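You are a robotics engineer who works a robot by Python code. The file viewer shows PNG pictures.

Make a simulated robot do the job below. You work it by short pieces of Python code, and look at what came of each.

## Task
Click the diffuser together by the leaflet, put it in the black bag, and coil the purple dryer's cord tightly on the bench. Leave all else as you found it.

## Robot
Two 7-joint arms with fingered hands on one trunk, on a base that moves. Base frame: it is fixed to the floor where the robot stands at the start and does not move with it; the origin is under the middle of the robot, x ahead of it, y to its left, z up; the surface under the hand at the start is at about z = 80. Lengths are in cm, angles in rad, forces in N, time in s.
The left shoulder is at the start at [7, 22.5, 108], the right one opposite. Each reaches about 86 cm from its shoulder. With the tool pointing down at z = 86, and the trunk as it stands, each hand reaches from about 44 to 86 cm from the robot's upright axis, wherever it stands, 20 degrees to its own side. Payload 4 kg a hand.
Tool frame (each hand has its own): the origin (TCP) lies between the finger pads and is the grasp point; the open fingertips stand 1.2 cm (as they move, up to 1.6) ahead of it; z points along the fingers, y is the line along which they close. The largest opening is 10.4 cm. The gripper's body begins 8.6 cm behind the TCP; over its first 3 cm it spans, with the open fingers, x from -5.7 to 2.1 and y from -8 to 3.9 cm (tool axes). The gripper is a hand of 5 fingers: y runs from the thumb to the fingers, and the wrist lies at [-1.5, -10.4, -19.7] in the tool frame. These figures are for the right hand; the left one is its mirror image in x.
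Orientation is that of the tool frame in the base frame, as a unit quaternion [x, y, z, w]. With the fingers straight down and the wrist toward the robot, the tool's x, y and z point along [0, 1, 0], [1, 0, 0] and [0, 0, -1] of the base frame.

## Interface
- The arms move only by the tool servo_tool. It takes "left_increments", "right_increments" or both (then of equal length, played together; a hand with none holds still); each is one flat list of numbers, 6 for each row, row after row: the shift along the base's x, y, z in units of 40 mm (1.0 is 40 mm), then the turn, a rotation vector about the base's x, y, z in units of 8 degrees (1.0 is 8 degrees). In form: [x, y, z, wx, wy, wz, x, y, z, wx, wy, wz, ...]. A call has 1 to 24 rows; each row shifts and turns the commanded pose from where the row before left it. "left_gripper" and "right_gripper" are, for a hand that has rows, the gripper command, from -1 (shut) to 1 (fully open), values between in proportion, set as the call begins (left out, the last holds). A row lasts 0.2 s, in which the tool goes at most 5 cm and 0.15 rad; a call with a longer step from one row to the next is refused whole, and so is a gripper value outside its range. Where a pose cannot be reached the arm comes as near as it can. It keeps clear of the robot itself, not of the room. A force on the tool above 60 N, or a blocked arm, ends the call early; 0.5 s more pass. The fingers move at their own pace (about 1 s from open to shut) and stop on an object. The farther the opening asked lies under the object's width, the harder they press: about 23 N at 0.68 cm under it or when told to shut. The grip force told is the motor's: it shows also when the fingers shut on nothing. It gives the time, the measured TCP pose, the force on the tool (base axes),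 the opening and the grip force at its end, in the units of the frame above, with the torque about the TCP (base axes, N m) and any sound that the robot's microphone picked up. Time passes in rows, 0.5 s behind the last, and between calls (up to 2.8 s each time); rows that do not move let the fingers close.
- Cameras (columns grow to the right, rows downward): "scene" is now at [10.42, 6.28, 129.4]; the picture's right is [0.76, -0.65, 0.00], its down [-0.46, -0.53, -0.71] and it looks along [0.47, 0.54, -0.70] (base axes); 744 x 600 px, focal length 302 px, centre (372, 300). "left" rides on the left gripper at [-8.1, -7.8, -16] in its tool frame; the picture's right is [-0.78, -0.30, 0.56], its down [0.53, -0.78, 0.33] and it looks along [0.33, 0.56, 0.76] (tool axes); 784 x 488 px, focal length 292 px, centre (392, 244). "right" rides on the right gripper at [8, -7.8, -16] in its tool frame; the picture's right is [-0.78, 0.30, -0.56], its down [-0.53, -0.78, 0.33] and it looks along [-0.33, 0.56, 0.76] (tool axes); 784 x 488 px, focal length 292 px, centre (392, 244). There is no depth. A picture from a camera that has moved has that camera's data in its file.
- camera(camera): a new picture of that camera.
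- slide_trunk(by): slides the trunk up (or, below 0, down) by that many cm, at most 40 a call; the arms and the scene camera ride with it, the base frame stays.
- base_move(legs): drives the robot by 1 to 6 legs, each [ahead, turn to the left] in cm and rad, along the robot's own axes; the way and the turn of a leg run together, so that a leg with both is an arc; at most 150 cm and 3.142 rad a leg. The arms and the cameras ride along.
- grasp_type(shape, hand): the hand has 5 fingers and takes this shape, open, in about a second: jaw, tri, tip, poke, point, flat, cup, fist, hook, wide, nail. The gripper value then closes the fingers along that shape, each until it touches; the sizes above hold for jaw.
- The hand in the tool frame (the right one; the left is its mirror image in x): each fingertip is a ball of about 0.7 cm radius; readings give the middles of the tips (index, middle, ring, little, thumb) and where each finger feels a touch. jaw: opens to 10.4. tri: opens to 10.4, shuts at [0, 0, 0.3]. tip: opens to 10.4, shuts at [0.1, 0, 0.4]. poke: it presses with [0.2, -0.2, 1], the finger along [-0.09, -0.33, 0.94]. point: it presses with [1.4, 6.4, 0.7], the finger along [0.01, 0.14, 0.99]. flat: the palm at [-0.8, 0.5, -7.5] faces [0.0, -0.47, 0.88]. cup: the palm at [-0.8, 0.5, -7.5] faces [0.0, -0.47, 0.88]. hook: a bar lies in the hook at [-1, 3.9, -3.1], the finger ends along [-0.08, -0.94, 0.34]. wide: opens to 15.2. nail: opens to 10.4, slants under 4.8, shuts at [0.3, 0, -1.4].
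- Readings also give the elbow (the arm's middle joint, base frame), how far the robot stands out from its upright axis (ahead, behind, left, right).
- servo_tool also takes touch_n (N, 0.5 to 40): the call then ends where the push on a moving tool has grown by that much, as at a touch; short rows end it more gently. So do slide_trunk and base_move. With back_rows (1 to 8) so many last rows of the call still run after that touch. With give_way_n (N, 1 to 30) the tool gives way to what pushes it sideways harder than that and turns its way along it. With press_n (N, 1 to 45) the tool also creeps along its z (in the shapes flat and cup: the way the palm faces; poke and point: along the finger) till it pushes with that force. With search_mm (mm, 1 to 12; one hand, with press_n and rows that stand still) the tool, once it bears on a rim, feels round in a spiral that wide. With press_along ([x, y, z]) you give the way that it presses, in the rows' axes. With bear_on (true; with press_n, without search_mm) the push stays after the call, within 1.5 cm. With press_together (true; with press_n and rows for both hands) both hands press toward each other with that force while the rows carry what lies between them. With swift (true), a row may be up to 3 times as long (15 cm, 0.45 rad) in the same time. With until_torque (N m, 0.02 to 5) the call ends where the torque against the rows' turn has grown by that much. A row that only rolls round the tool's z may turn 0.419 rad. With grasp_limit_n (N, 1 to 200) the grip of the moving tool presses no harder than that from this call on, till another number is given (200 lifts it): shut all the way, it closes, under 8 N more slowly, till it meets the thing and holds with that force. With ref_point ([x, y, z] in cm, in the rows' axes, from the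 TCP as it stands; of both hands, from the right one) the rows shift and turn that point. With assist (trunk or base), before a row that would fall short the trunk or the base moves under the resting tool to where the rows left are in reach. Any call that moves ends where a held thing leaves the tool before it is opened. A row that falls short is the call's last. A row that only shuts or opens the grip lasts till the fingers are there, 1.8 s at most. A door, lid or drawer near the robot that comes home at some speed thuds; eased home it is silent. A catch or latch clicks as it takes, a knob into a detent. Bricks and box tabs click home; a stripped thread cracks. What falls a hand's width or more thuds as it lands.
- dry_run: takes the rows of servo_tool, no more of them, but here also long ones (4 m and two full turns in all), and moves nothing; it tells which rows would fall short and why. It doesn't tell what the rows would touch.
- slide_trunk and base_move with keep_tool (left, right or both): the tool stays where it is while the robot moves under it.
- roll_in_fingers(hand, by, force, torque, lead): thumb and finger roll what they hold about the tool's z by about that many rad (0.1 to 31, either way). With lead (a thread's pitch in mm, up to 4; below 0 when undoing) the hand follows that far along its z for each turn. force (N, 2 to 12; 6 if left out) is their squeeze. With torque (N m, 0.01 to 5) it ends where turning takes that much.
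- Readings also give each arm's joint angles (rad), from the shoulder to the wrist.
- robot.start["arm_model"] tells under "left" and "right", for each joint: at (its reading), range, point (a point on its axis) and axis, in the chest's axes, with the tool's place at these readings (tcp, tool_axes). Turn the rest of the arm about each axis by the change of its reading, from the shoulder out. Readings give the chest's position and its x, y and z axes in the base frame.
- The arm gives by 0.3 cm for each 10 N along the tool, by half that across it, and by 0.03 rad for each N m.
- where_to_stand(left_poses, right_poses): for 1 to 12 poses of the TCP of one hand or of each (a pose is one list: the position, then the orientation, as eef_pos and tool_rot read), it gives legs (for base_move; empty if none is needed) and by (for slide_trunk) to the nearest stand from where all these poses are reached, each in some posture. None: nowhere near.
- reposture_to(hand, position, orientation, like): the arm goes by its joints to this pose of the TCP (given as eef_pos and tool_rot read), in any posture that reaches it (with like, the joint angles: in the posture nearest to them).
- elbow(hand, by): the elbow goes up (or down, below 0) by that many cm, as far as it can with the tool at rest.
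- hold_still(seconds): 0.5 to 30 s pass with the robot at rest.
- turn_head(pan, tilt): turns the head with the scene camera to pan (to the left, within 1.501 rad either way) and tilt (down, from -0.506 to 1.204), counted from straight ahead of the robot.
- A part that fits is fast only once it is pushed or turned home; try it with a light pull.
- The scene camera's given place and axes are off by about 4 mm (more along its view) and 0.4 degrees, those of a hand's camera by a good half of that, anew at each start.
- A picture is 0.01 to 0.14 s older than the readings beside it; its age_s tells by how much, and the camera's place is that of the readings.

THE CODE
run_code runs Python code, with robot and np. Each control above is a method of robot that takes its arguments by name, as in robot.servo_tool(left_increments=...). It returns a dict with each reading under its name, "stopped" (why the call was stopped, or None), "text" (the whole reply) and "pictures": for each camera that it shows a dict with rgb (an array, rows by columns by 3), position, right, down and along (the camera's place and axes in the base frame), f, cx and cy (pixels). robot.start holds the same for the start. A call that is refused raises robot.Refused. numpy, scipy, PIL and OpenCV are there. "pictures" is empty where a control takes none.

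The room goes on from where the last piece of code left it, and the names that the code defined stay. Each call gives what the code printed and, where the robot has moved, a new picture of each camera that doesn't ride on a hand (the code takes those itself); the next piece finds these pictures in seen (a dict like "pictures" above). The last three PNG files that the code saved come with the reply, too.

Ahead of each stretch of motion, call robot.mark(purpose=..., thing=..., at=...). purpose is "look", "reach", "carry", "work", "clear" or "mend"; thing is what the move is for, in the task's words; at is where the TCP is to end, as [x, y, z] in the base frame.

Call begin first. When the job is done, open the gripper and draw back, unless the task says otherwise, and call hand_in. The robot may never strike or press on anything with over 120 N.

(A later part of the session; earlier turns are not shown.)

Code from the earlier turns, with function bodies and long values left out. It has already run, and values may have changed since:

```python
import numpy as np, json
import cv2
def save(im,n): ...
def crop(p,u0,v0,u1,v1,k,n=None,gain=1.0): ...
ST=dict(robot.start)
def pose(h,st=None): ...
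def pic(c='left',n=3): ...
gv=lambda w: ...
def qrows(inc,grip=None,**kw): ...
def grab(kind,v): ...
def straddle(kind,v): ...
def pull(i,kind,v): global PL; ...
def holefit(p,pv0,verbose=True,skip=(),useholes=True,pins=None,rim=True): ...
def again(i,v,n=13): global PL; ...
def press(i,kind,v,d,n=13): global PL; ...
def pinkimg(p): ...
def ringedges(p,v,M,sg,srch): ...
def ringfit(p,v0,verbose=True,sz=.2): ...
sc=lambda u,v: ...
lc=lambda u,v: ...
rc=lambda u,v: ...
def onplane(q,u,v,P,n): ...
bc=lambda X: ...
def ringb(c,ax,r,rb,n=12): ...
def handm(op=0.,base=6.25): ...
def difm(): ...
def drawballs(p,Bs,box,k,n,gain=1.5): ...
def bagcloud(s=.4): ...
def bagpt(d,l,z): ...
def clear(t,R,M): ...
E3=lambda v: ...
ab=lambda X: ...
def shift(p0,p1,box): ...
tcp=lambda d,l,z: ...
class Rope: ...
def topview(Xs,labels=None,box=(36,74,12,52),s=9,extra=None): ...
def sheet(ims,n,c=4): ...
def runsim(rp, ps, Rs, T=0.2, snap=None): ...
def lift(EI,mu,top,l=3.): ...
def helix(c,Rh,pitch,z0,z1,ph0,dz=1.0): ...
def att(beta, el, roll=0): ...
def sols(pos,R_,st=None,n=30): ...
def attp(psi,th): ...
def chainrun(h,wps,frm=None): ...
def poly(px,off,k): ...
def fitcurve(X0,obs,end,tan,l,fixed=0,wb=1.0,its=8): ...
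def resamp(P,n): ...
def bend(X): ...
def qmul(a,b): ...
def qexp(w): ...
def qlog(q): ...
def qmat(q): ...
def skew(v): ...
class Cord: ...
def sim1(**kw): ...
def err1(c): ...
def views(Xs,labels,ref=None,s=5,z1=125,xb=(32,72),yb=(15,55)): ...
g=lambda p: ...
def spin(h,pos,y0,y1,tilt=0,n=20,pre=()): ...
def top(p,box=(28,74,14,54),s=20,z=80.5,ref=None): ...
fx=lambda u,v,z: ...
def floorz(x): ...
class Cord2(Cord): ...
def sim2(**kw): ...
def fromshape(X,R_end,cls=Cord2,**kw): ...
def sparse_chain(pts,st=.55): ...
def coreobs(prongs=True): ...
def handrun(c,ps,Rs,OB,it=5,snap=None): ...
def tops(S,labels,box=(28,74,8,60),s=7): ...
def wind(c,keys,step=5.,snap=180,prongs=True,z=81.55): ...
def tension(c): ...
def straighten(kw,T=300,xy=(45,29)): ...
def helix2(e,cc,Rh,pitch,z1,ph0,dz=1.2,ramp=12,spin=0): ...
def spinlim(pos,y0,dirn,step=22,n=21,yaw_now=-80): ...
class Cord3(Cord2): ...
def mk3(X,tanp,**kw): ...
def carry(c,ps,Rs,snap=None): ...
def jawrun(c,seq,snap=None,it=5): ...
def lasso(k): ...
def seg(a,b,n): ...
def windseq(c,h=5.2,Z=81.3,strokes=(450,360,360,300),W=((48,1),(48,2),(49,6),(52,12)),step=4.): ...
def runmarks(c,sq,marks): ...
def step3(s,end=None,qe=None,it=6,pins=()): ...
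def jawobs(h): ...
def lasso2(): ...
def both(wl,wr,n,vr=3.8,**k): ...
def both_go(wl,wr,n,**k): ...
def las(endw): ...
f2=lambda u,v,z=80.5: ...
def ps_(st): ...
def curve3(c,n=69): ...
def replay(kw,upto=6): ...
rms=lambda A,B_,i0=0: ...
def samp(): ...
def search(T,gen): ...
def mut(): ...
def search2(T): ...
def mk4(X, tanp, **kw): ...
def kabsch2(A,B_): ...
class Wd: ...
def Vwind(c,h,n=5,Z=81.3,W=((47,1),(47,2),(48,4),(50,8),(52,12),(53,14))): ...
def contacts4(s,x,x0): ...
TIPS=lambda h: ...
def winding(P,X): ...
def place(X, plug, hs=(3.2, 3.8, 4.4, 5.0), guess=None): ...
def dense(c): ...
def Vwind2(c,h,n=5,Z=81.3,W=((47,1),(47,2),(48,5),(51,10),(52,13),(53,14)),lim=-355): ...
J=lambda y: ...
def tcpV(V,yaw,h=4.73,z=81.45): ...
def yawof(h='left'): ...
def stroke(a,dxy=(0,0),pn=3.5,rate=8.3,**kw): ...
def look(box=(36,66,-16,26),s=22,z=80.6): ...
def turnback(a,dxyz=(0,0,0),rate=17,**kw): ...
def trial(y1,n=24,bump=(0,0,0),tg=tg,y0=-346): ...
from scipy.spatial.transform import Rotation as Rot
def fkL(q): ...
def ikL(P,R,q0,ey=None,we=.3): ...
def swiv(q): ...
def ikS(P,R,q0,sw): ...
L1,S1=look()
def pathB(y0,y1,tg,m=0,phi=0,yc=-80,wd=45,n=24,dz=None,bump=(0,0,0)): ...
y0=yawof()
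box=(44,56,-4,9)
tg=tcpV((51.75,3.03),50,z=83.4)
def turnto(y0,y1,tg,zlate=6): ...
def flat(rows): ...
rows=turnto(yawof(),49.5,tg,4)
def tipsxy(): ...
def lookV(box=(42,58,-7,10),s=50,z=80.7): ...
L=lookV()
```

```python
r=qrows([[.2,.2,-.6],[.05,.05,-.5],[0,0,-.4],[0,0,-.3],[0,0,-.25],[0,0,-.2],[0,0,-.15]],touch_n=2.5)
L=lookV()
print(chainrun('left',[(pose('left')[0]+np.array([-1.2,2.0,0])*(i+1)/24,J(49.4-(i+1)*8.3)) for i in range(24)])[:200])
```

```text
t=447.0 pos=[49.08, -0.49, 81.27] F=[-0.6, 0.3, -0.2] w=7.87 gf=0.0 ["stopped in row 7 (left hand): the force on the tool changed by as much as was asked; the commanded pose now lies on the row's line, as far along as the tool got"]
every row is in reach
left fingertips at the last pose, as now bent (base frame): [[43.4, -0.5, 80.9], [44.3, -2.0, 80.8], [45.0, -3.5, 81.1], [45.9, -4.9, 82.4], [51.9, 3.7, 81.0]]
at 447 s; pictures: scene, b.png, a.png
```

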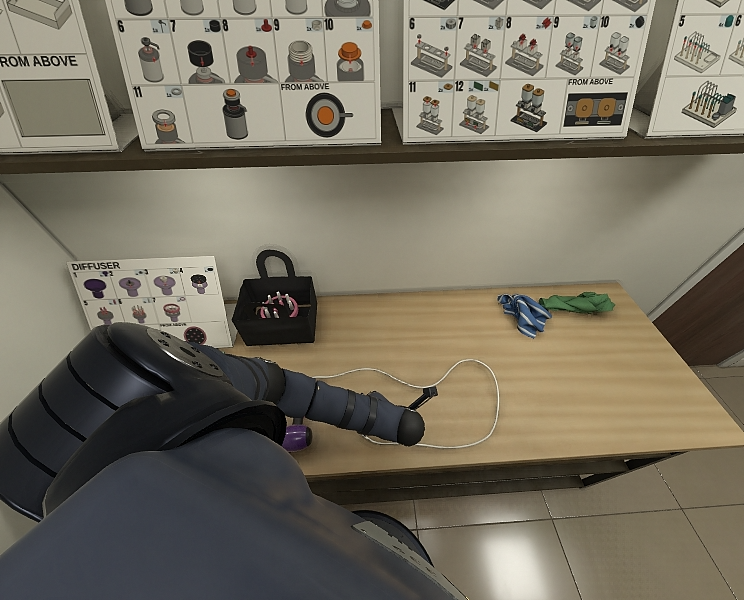

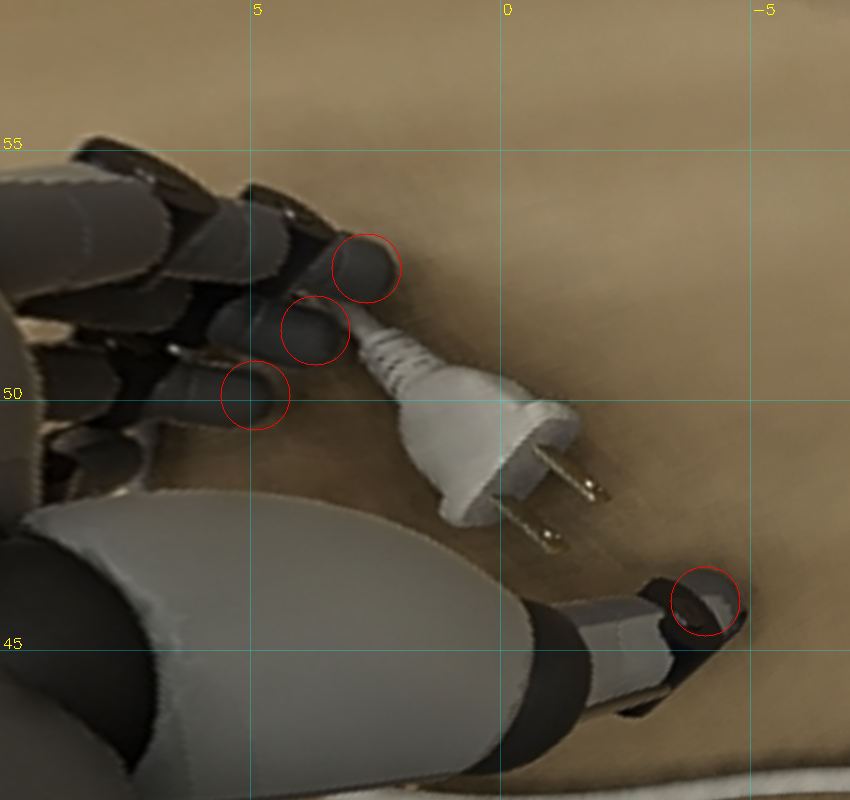

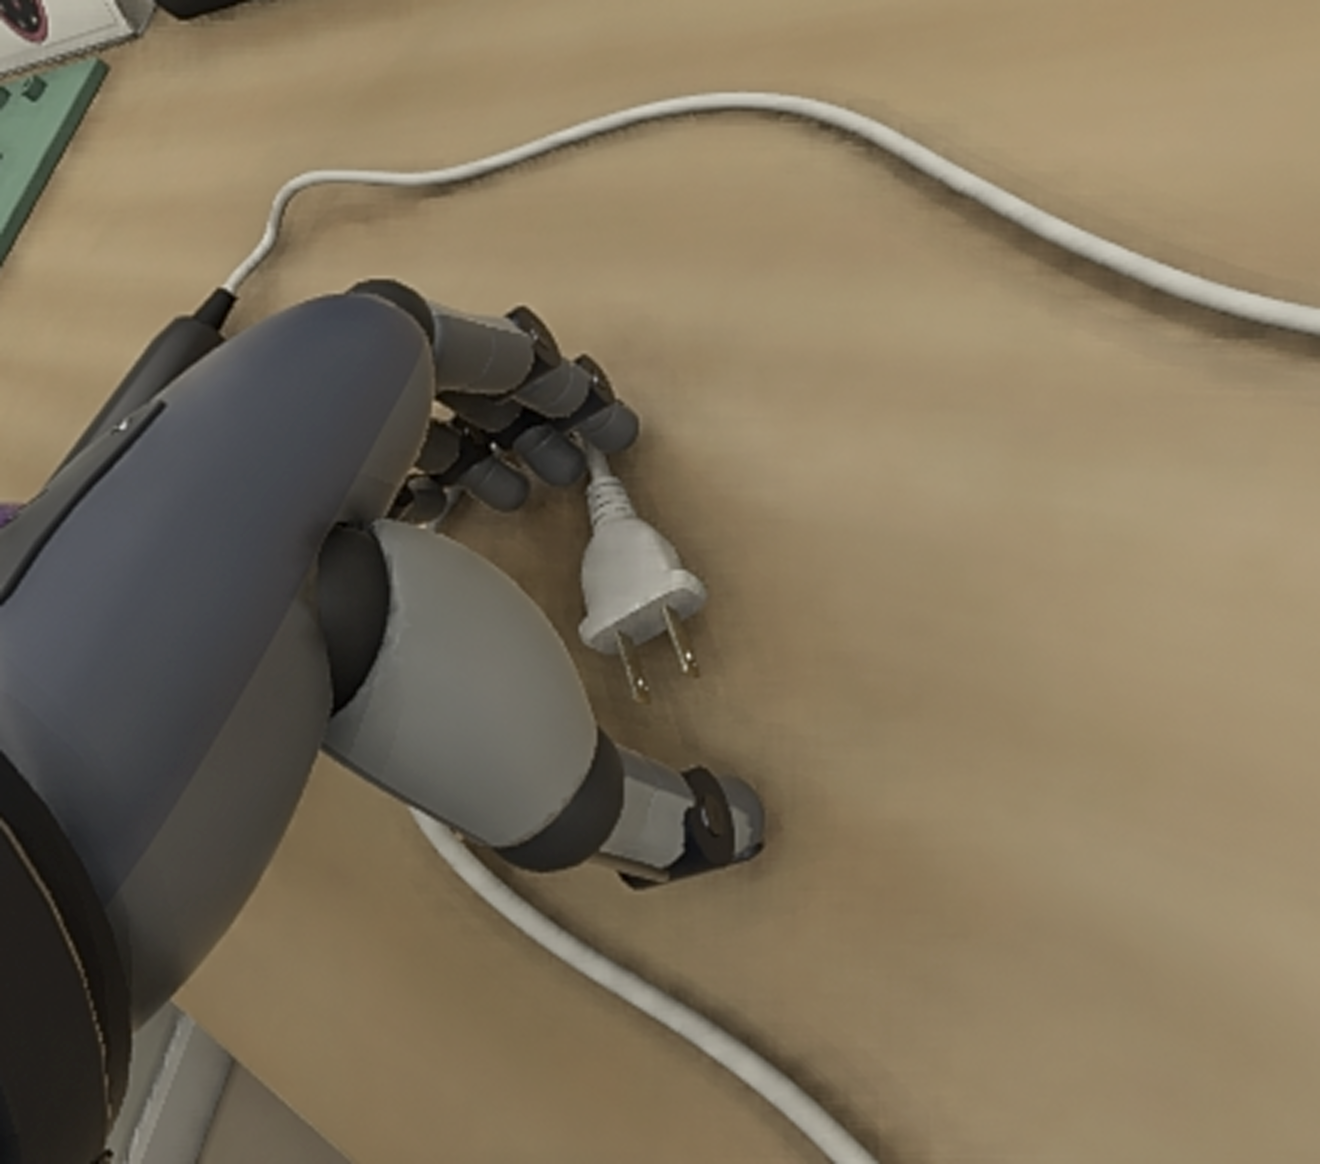

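```python
def srows(a,dxy,ramp=(1,0)):
    n=int(np.ceil(abs(a)/8.55+.5*sum(ramp)));w=np.ones(n)
    if ramp[0]: w[0]=.5
    if ramp[1]: w[-1]=.5
    w/=w.sum()
    return [[dxy[0]*f,dxy[1]*f,0,0,0,-a*f] for f in w]
def wind(a,dxy,ramp=(1,0),pn=3.5):
    rows=srows(a,dxy,ramp);t=robot.dry_run(left_increments=flat(rows))['text'].split('\n')[0]
    print(len(rows),t[:200])
    if 'every row' not in t: return None
    r=qrows(rows,press_n=pn,press_along=[0,0,-1]);print(round(yawof(),1),ST['left_joint angles'],ST['left_elbow']);return r
robot.mark(purpose='work',thing="purple dryer's cord",at=[47.8,1.3,81.3])
r=wind(198,(-1.3,1.8))
L,S=look()
```

```text
24 every row is in reach
t=452.4 pos=[47.55, 1.28, 81.21] F=[1.3, -1.4, 1.4] w=7.87 gf=0.1 ['left_touch: [-, [1.56, 4.84, 1.16], -, -, -]']
-149.0 [0.92, 0.632, -2.023, 1.127, -0.831, 0.792, 1.068] [51.79, 20.38, 126.09]
at 452 s; pictures: scene, b.png, a.png
```

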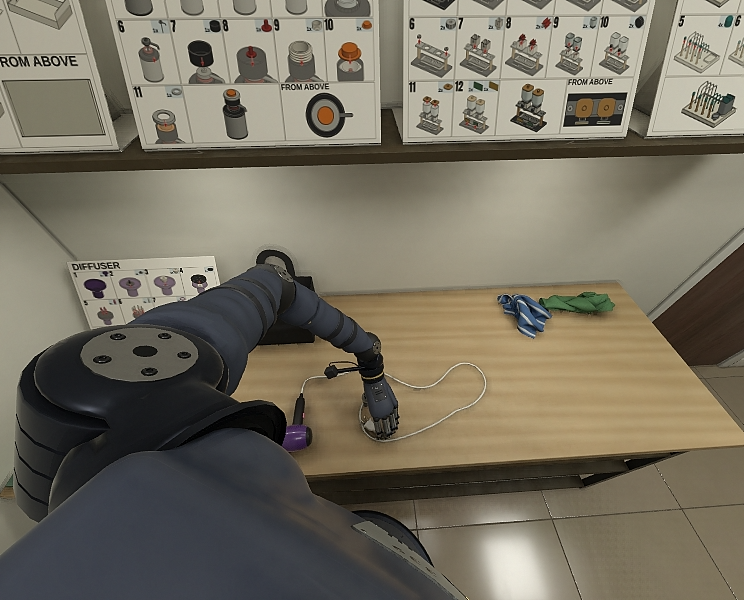

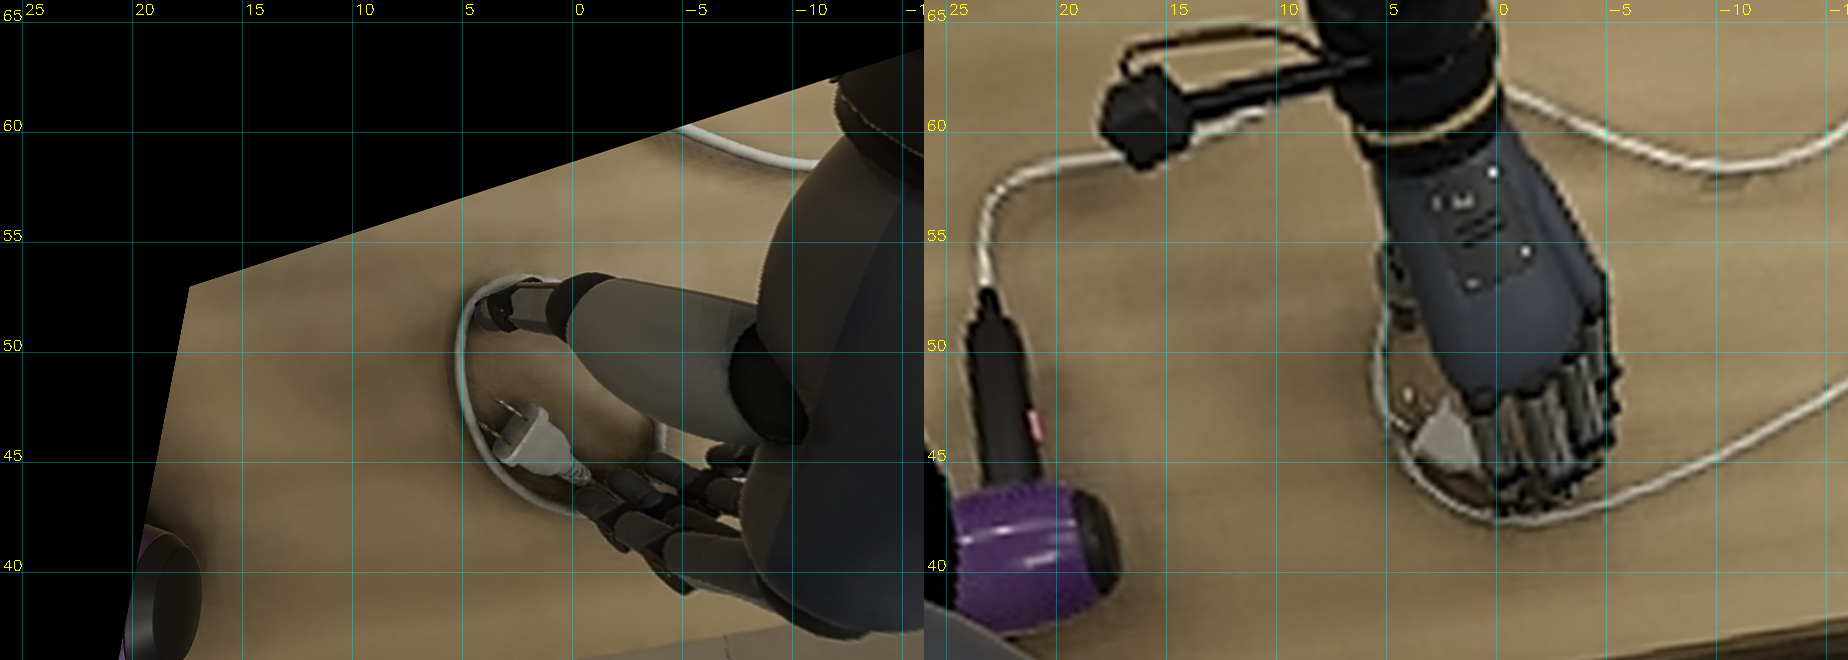

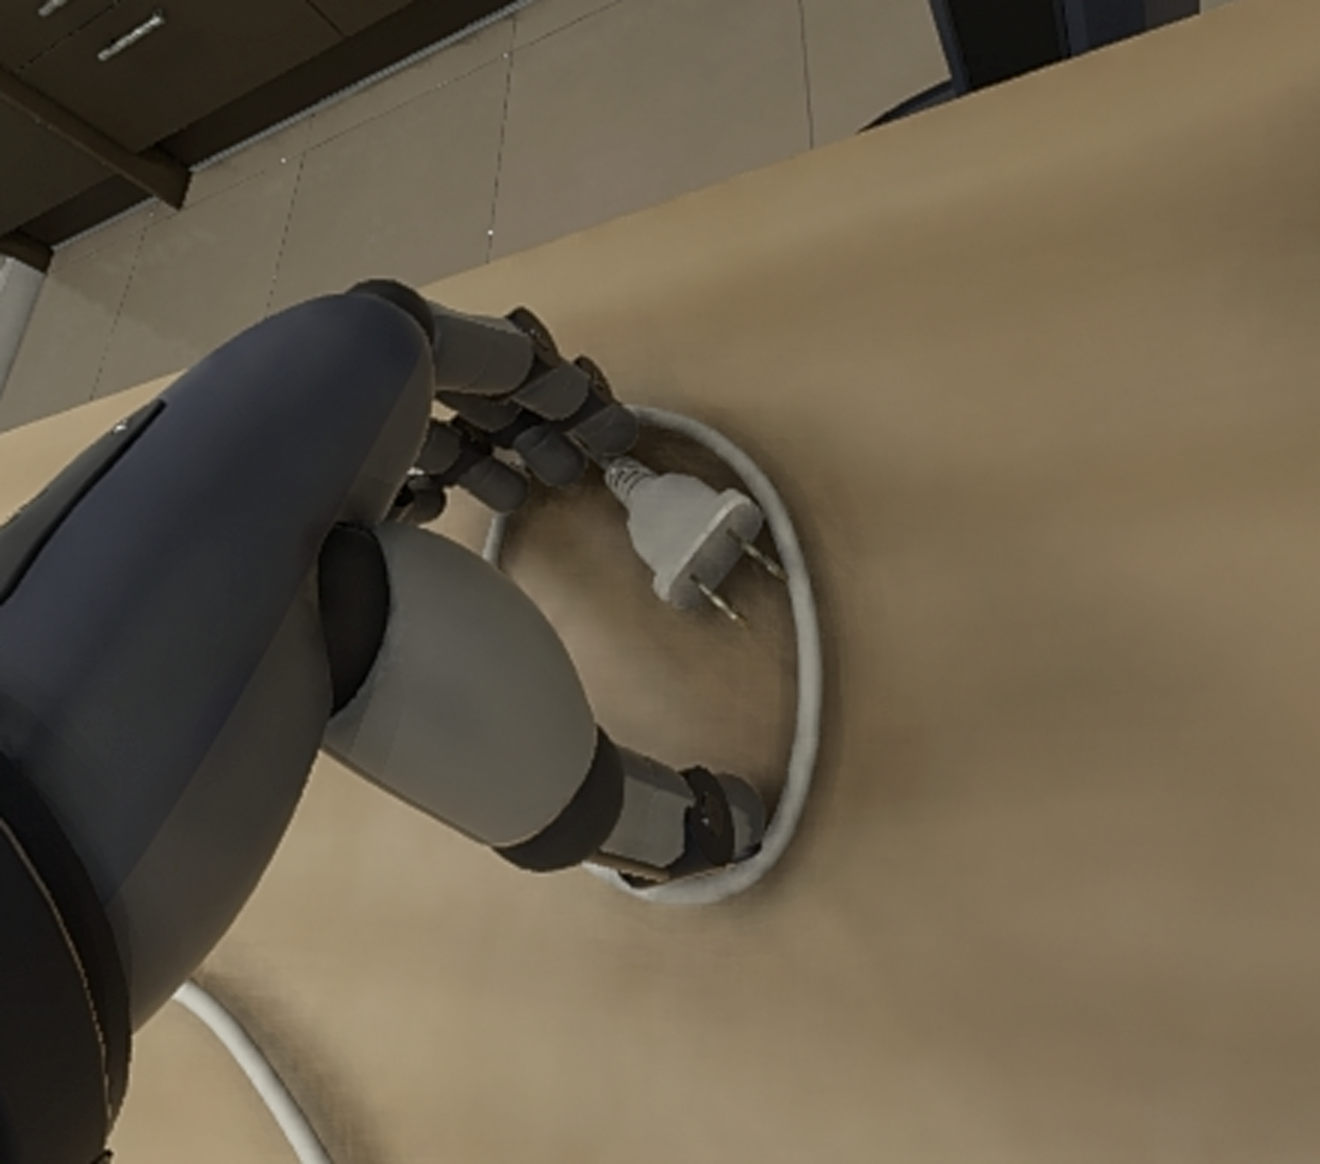

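```python
robot.mark(purpose='work',thing="purple dryer's cord",at=[47.8,1.6,81.3])
r=wind(197,(0.2,0.3),ramp=(0,1))
L,S=look()
```

```text
24 every row is in reach
t=457.7 pos=[47.79, 1.5, 81.27] F=[-0.6, 1.0, 2.2] w=7.94 gf=0.1 ['left_touch: [-, [1.45, 4.81, 1.16], -, -, -]']
14.5 [1.044, 0.335, -2.58, 1.621, -2.798, 1.288, -0.089] [51.83, 11.14, 126.63]
at 458 s; pictures: scene, b.png, a.png
```

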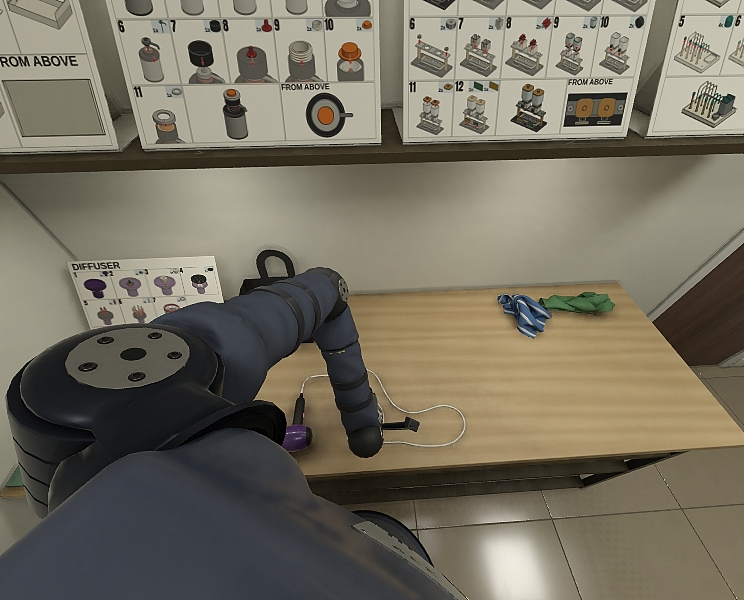

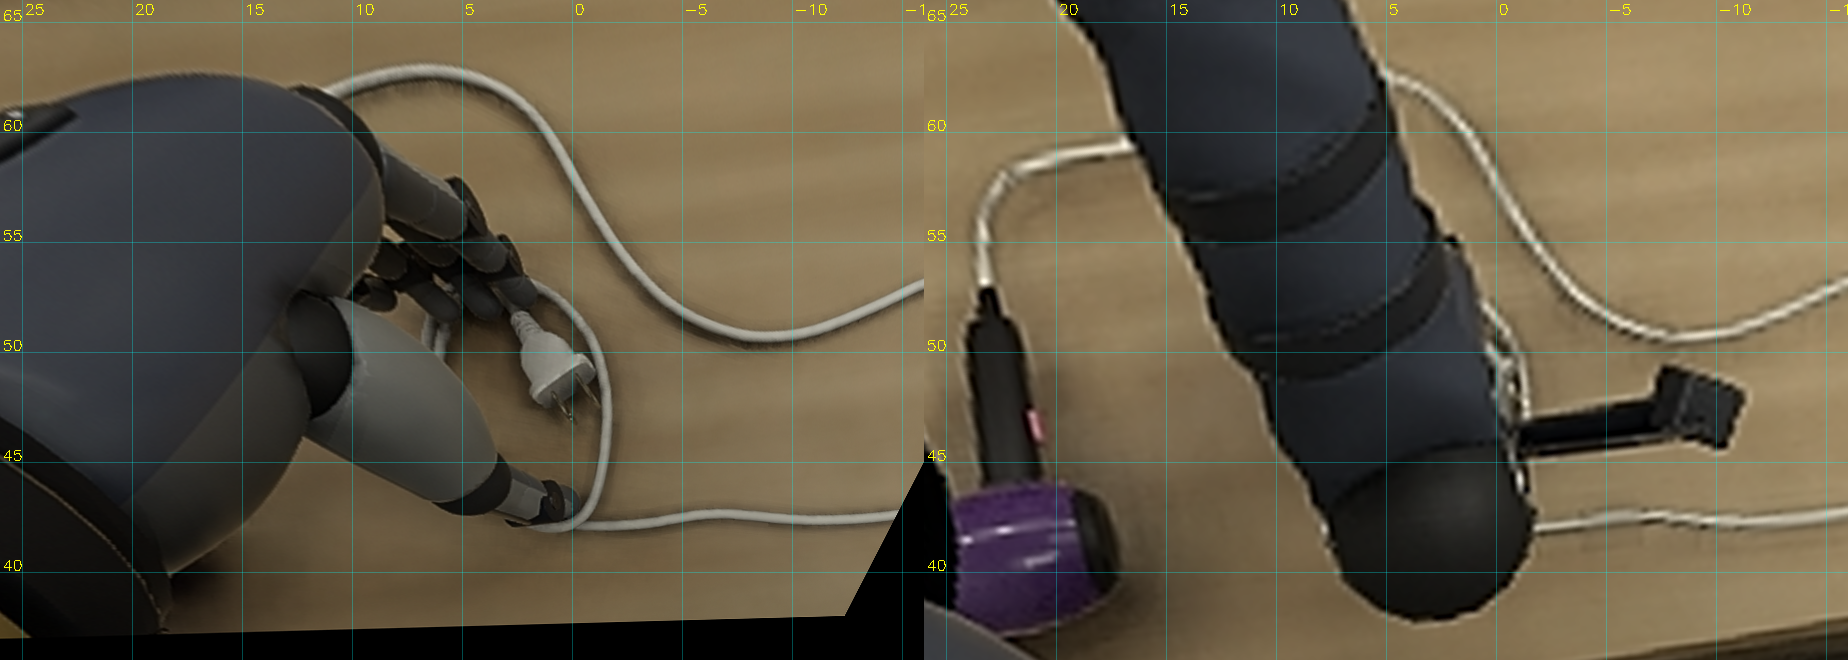

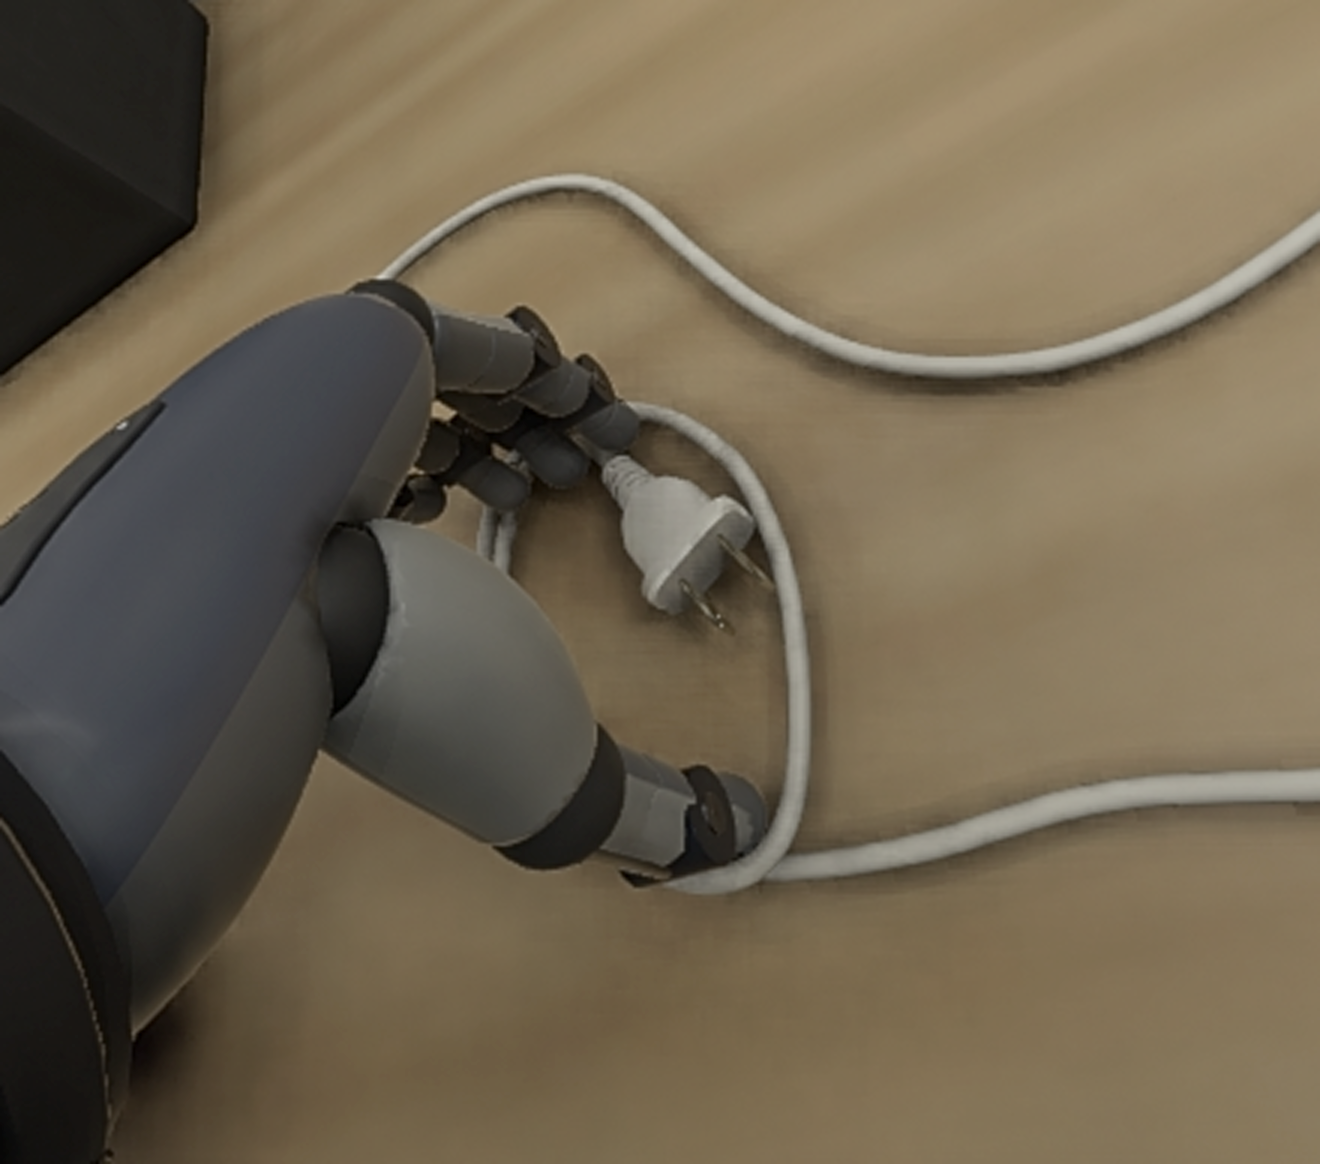

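```python
robot.mark(purpose='clear',thing="purple dryer's cord",at=[47.8,1.5,85.0])
r=qrows([[0,0,.4],[0,0,.7],[0,0,.9],[0,0,.9],[0,0,.7]])
L,S=look(box=(36,66,-30,26),s=16)
```

```text
t=459.1 pos=[47.69, 1.61, 84.78] F=[-0.7, -0.1, 0.9] w=7.99 gf=0.1 []
at 459 s; pictures: scene, b.png, a.png
```

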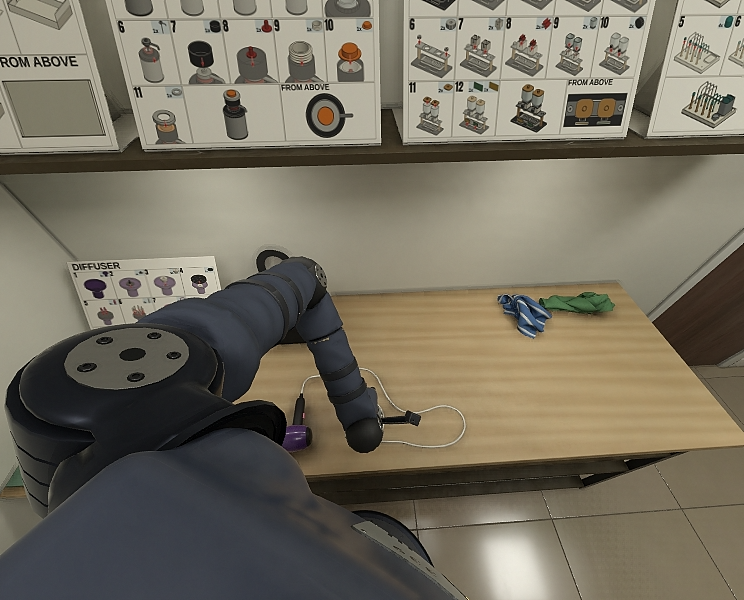

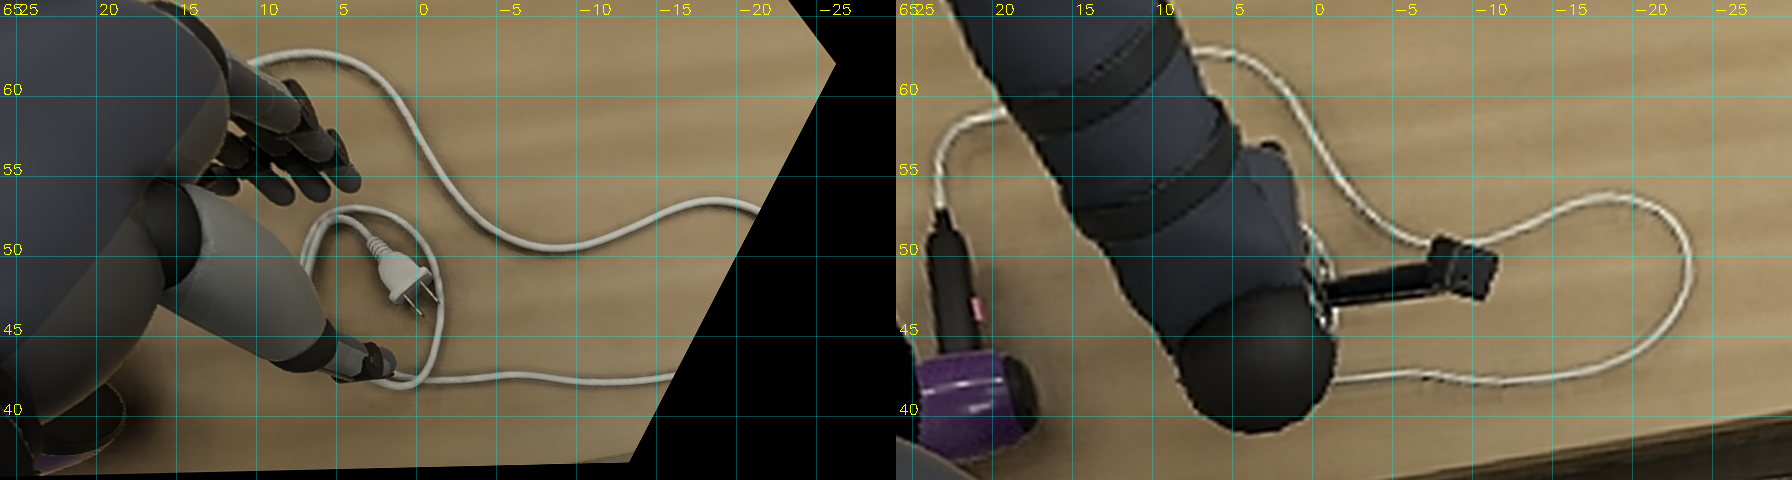

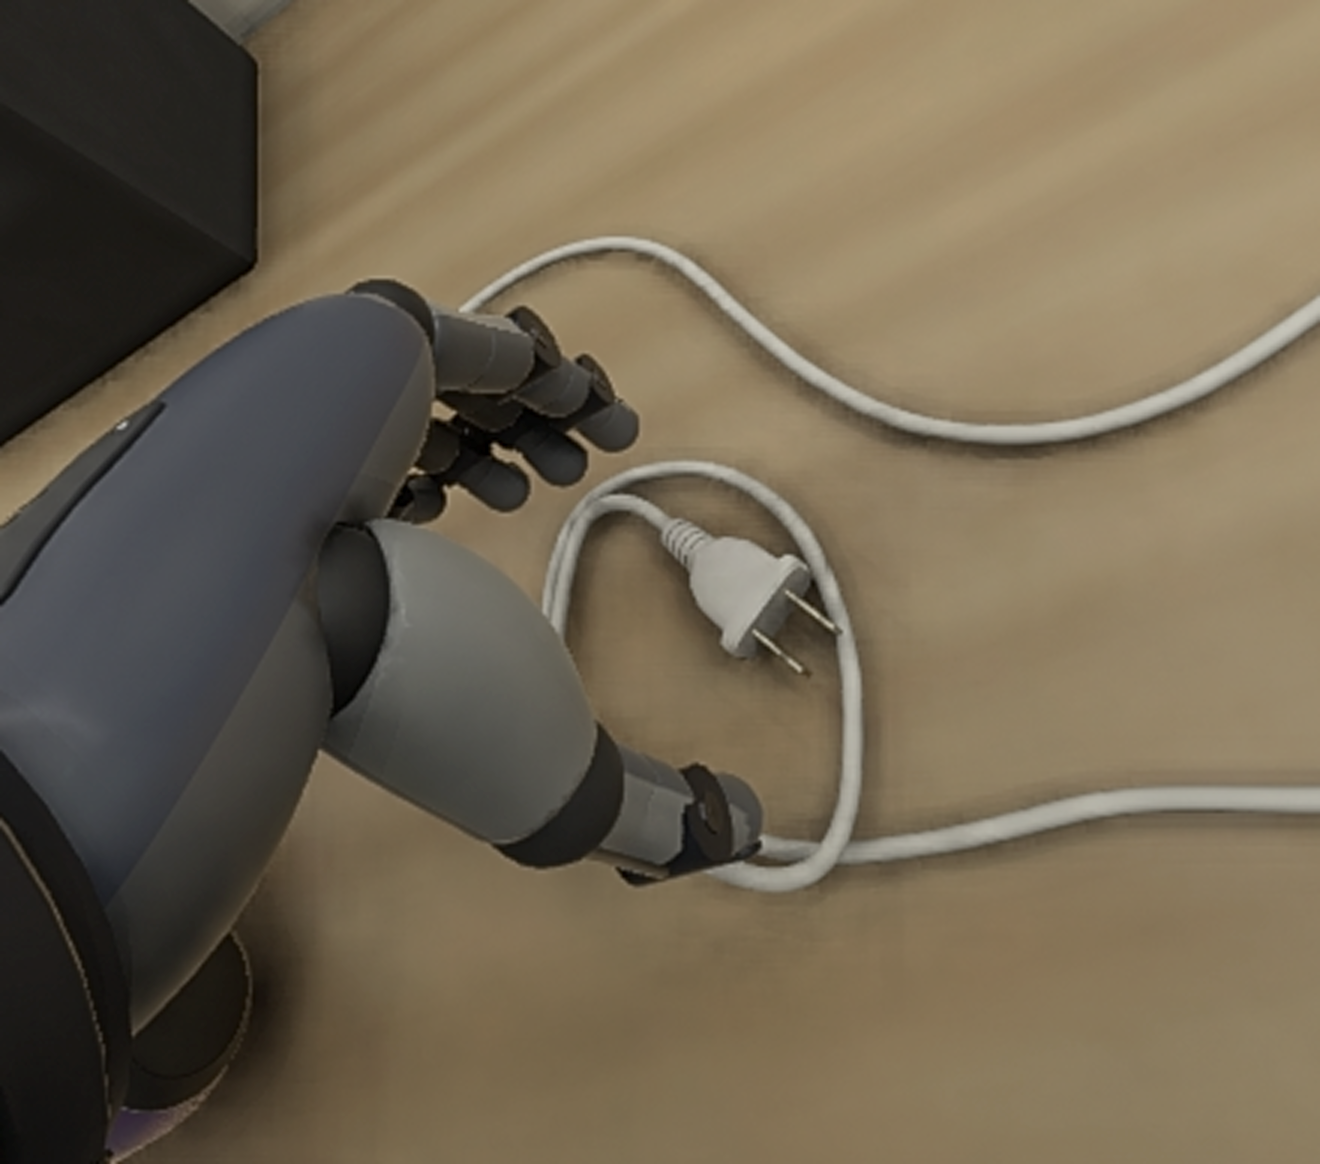

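```python
La=L
robot.mark(purpose='reach',thing="purple dryer's cord",at=[48.2,1.6,81.3])
r=turnback(178,(0.3,0,0.6),grip=gv(6.8))
print(yawof(),ST['left_joint angles'],ST['left_fingertips'])
Lb=pic('left',4);S=pic('scene',5)
box=(40,56,-5,10)
save(np.hstack([top(La,box,55,80.7),top(Lb,box,55,80.7)]),'b.png');crop(Lb,180,100,620,488,3,'a.png',1.2)
```

```text
t=462.0 pos=[48.29, 1.52, 85.36] F=[-0.9, -0.7, 0.6] w=6.8 gf=0.2 []
-167.40279825714893 [0.632, 0.67, -1.319, 1.23, -1.522, 1.29, 1.141] [[-0.59, 4.08, 0.38], [1.09, 4.13, 0.37], [2.78, 4.2, 0.06], [4.3, 4.33, -1.3], [-0.05, -4.13, 0.31]]
at 462 s; pictures: scene, b.png, a.png
```

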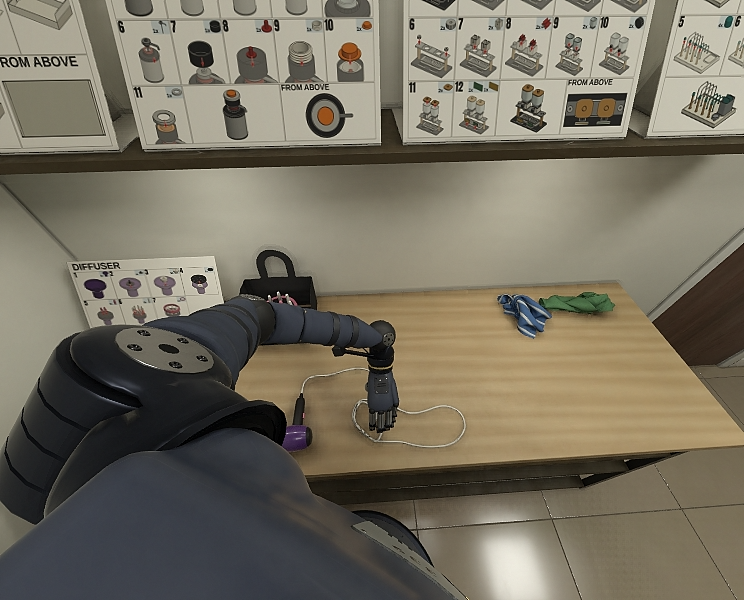

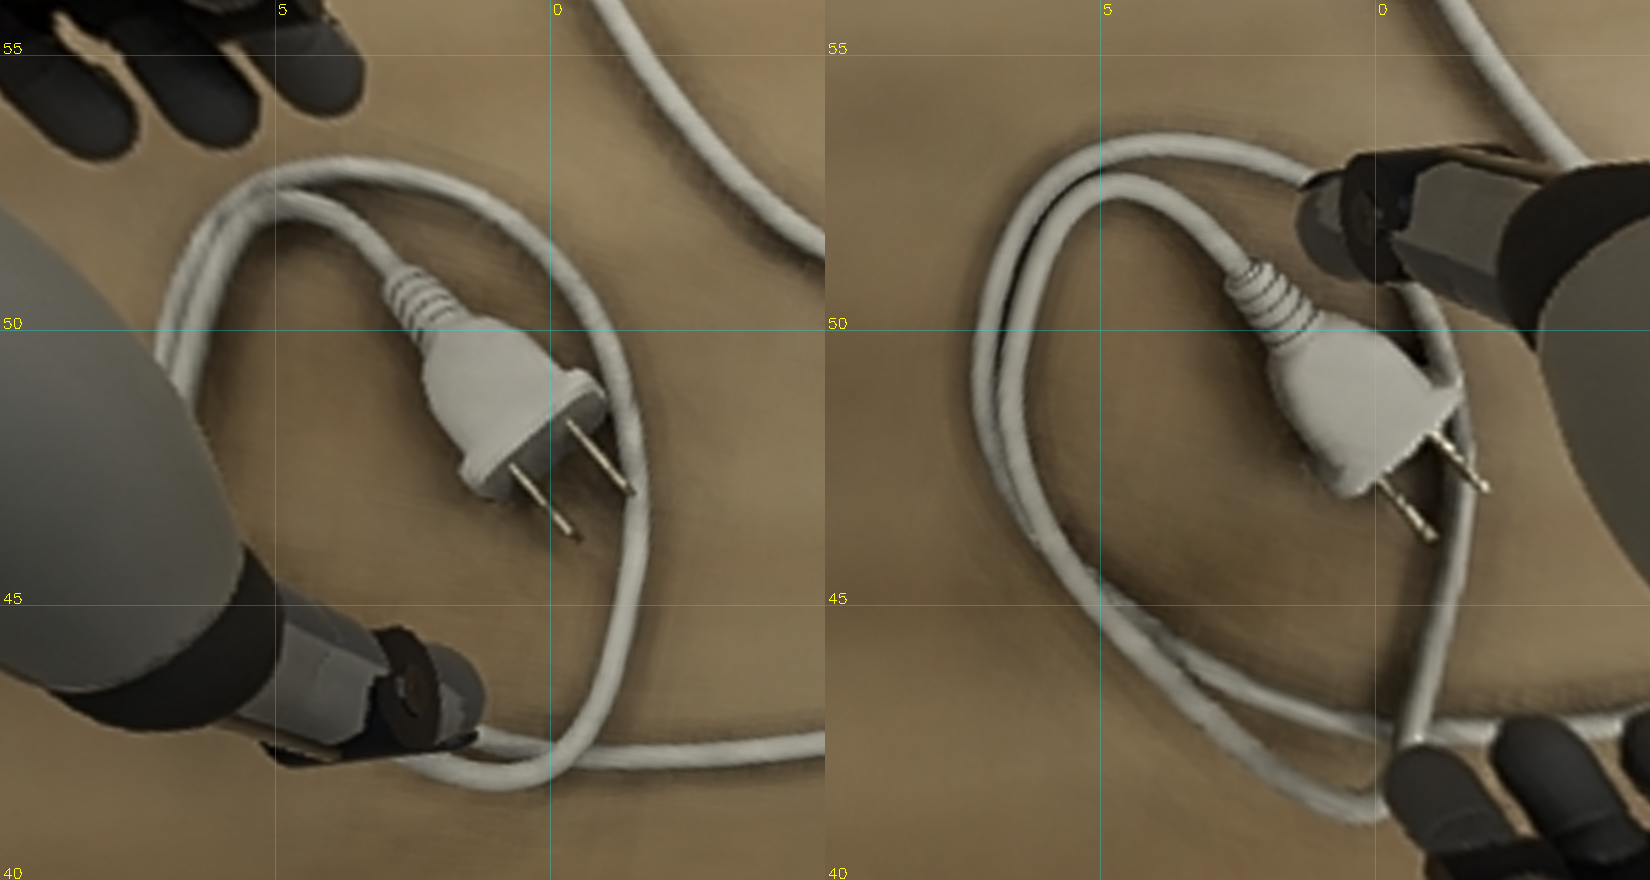

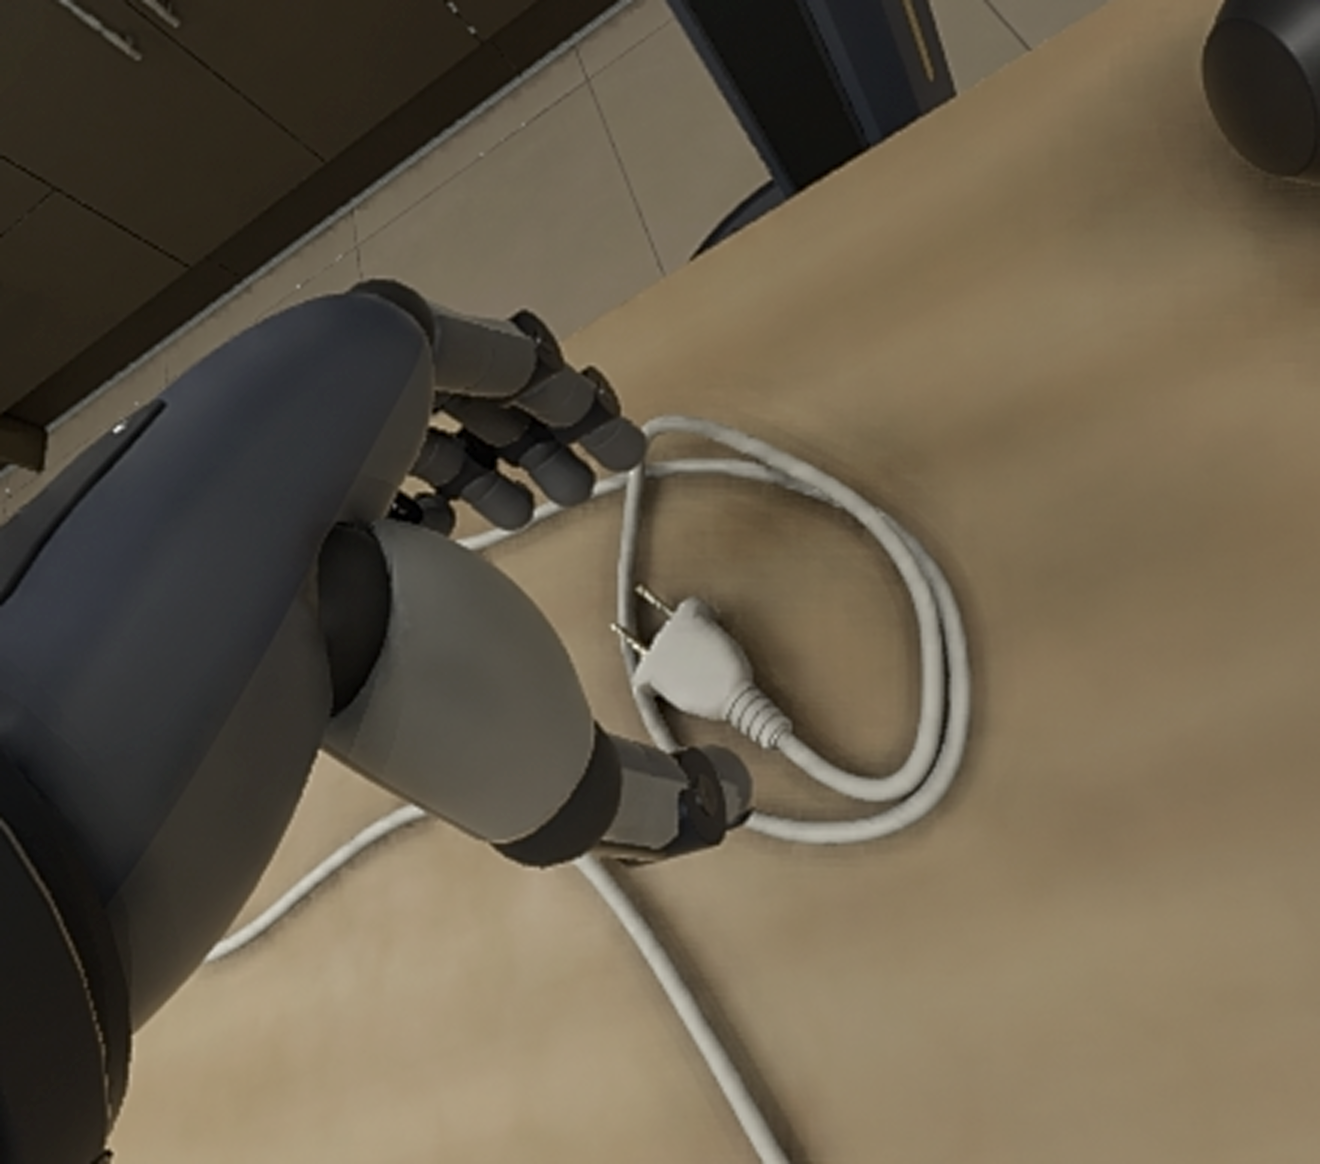

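```python
tg=tcpV((51.55,3.0),21,h=3.92,z=83.3);print(tg)
rows=turnto(yawof(),21.3,tg,4);t=robot.dry_run(left_increments=flat(rows))['text'];print(len(rows),t[:200])
if 'every row' in t:
    robot.mark(purpose='reach',thing="purple dryer's cord",at=[float(tg[0]),float(tg[1]),81.3])
    r=qrows(rows,grip=gv(6.4))
    print(yawof(),ST['left_joint angles'],ST['left_elbow'])
    L=lookV(box=(40,56,-5,10),s=55)
    print(tipsxy())
```

```text
[47.95  1.43 83.3 ]
22 every row is in reach
left fingertips at the last pose, as now bent (base frame): [[51.8, 2.4, 83.0], [51.2, 4.0, 82.8], [50.6, 5.6, 83.1], [50.1, 7.2, 84.3], [43.8, 0.0, 83.0]]
t=468.1 pos=[47.61, 1.51, 83.32] F=[0.4, -0.9, 0.0] w=6.44 gf=0.1 []
21.289904902892445 [0.379, 0.665, -1.499, 1.691, -0.084, -1.471, 2.374] [42.27, 27.01, 118.38]
[[51.46  2.34 83.04]
 [50.84  3.91 82.84]
 [50.35  5.42 83.1 ]
 [49.89  7.01 84.12]
 [43.9   0.03 83.02]]
at 468 s; pictures: scene, b.png, a.png
```

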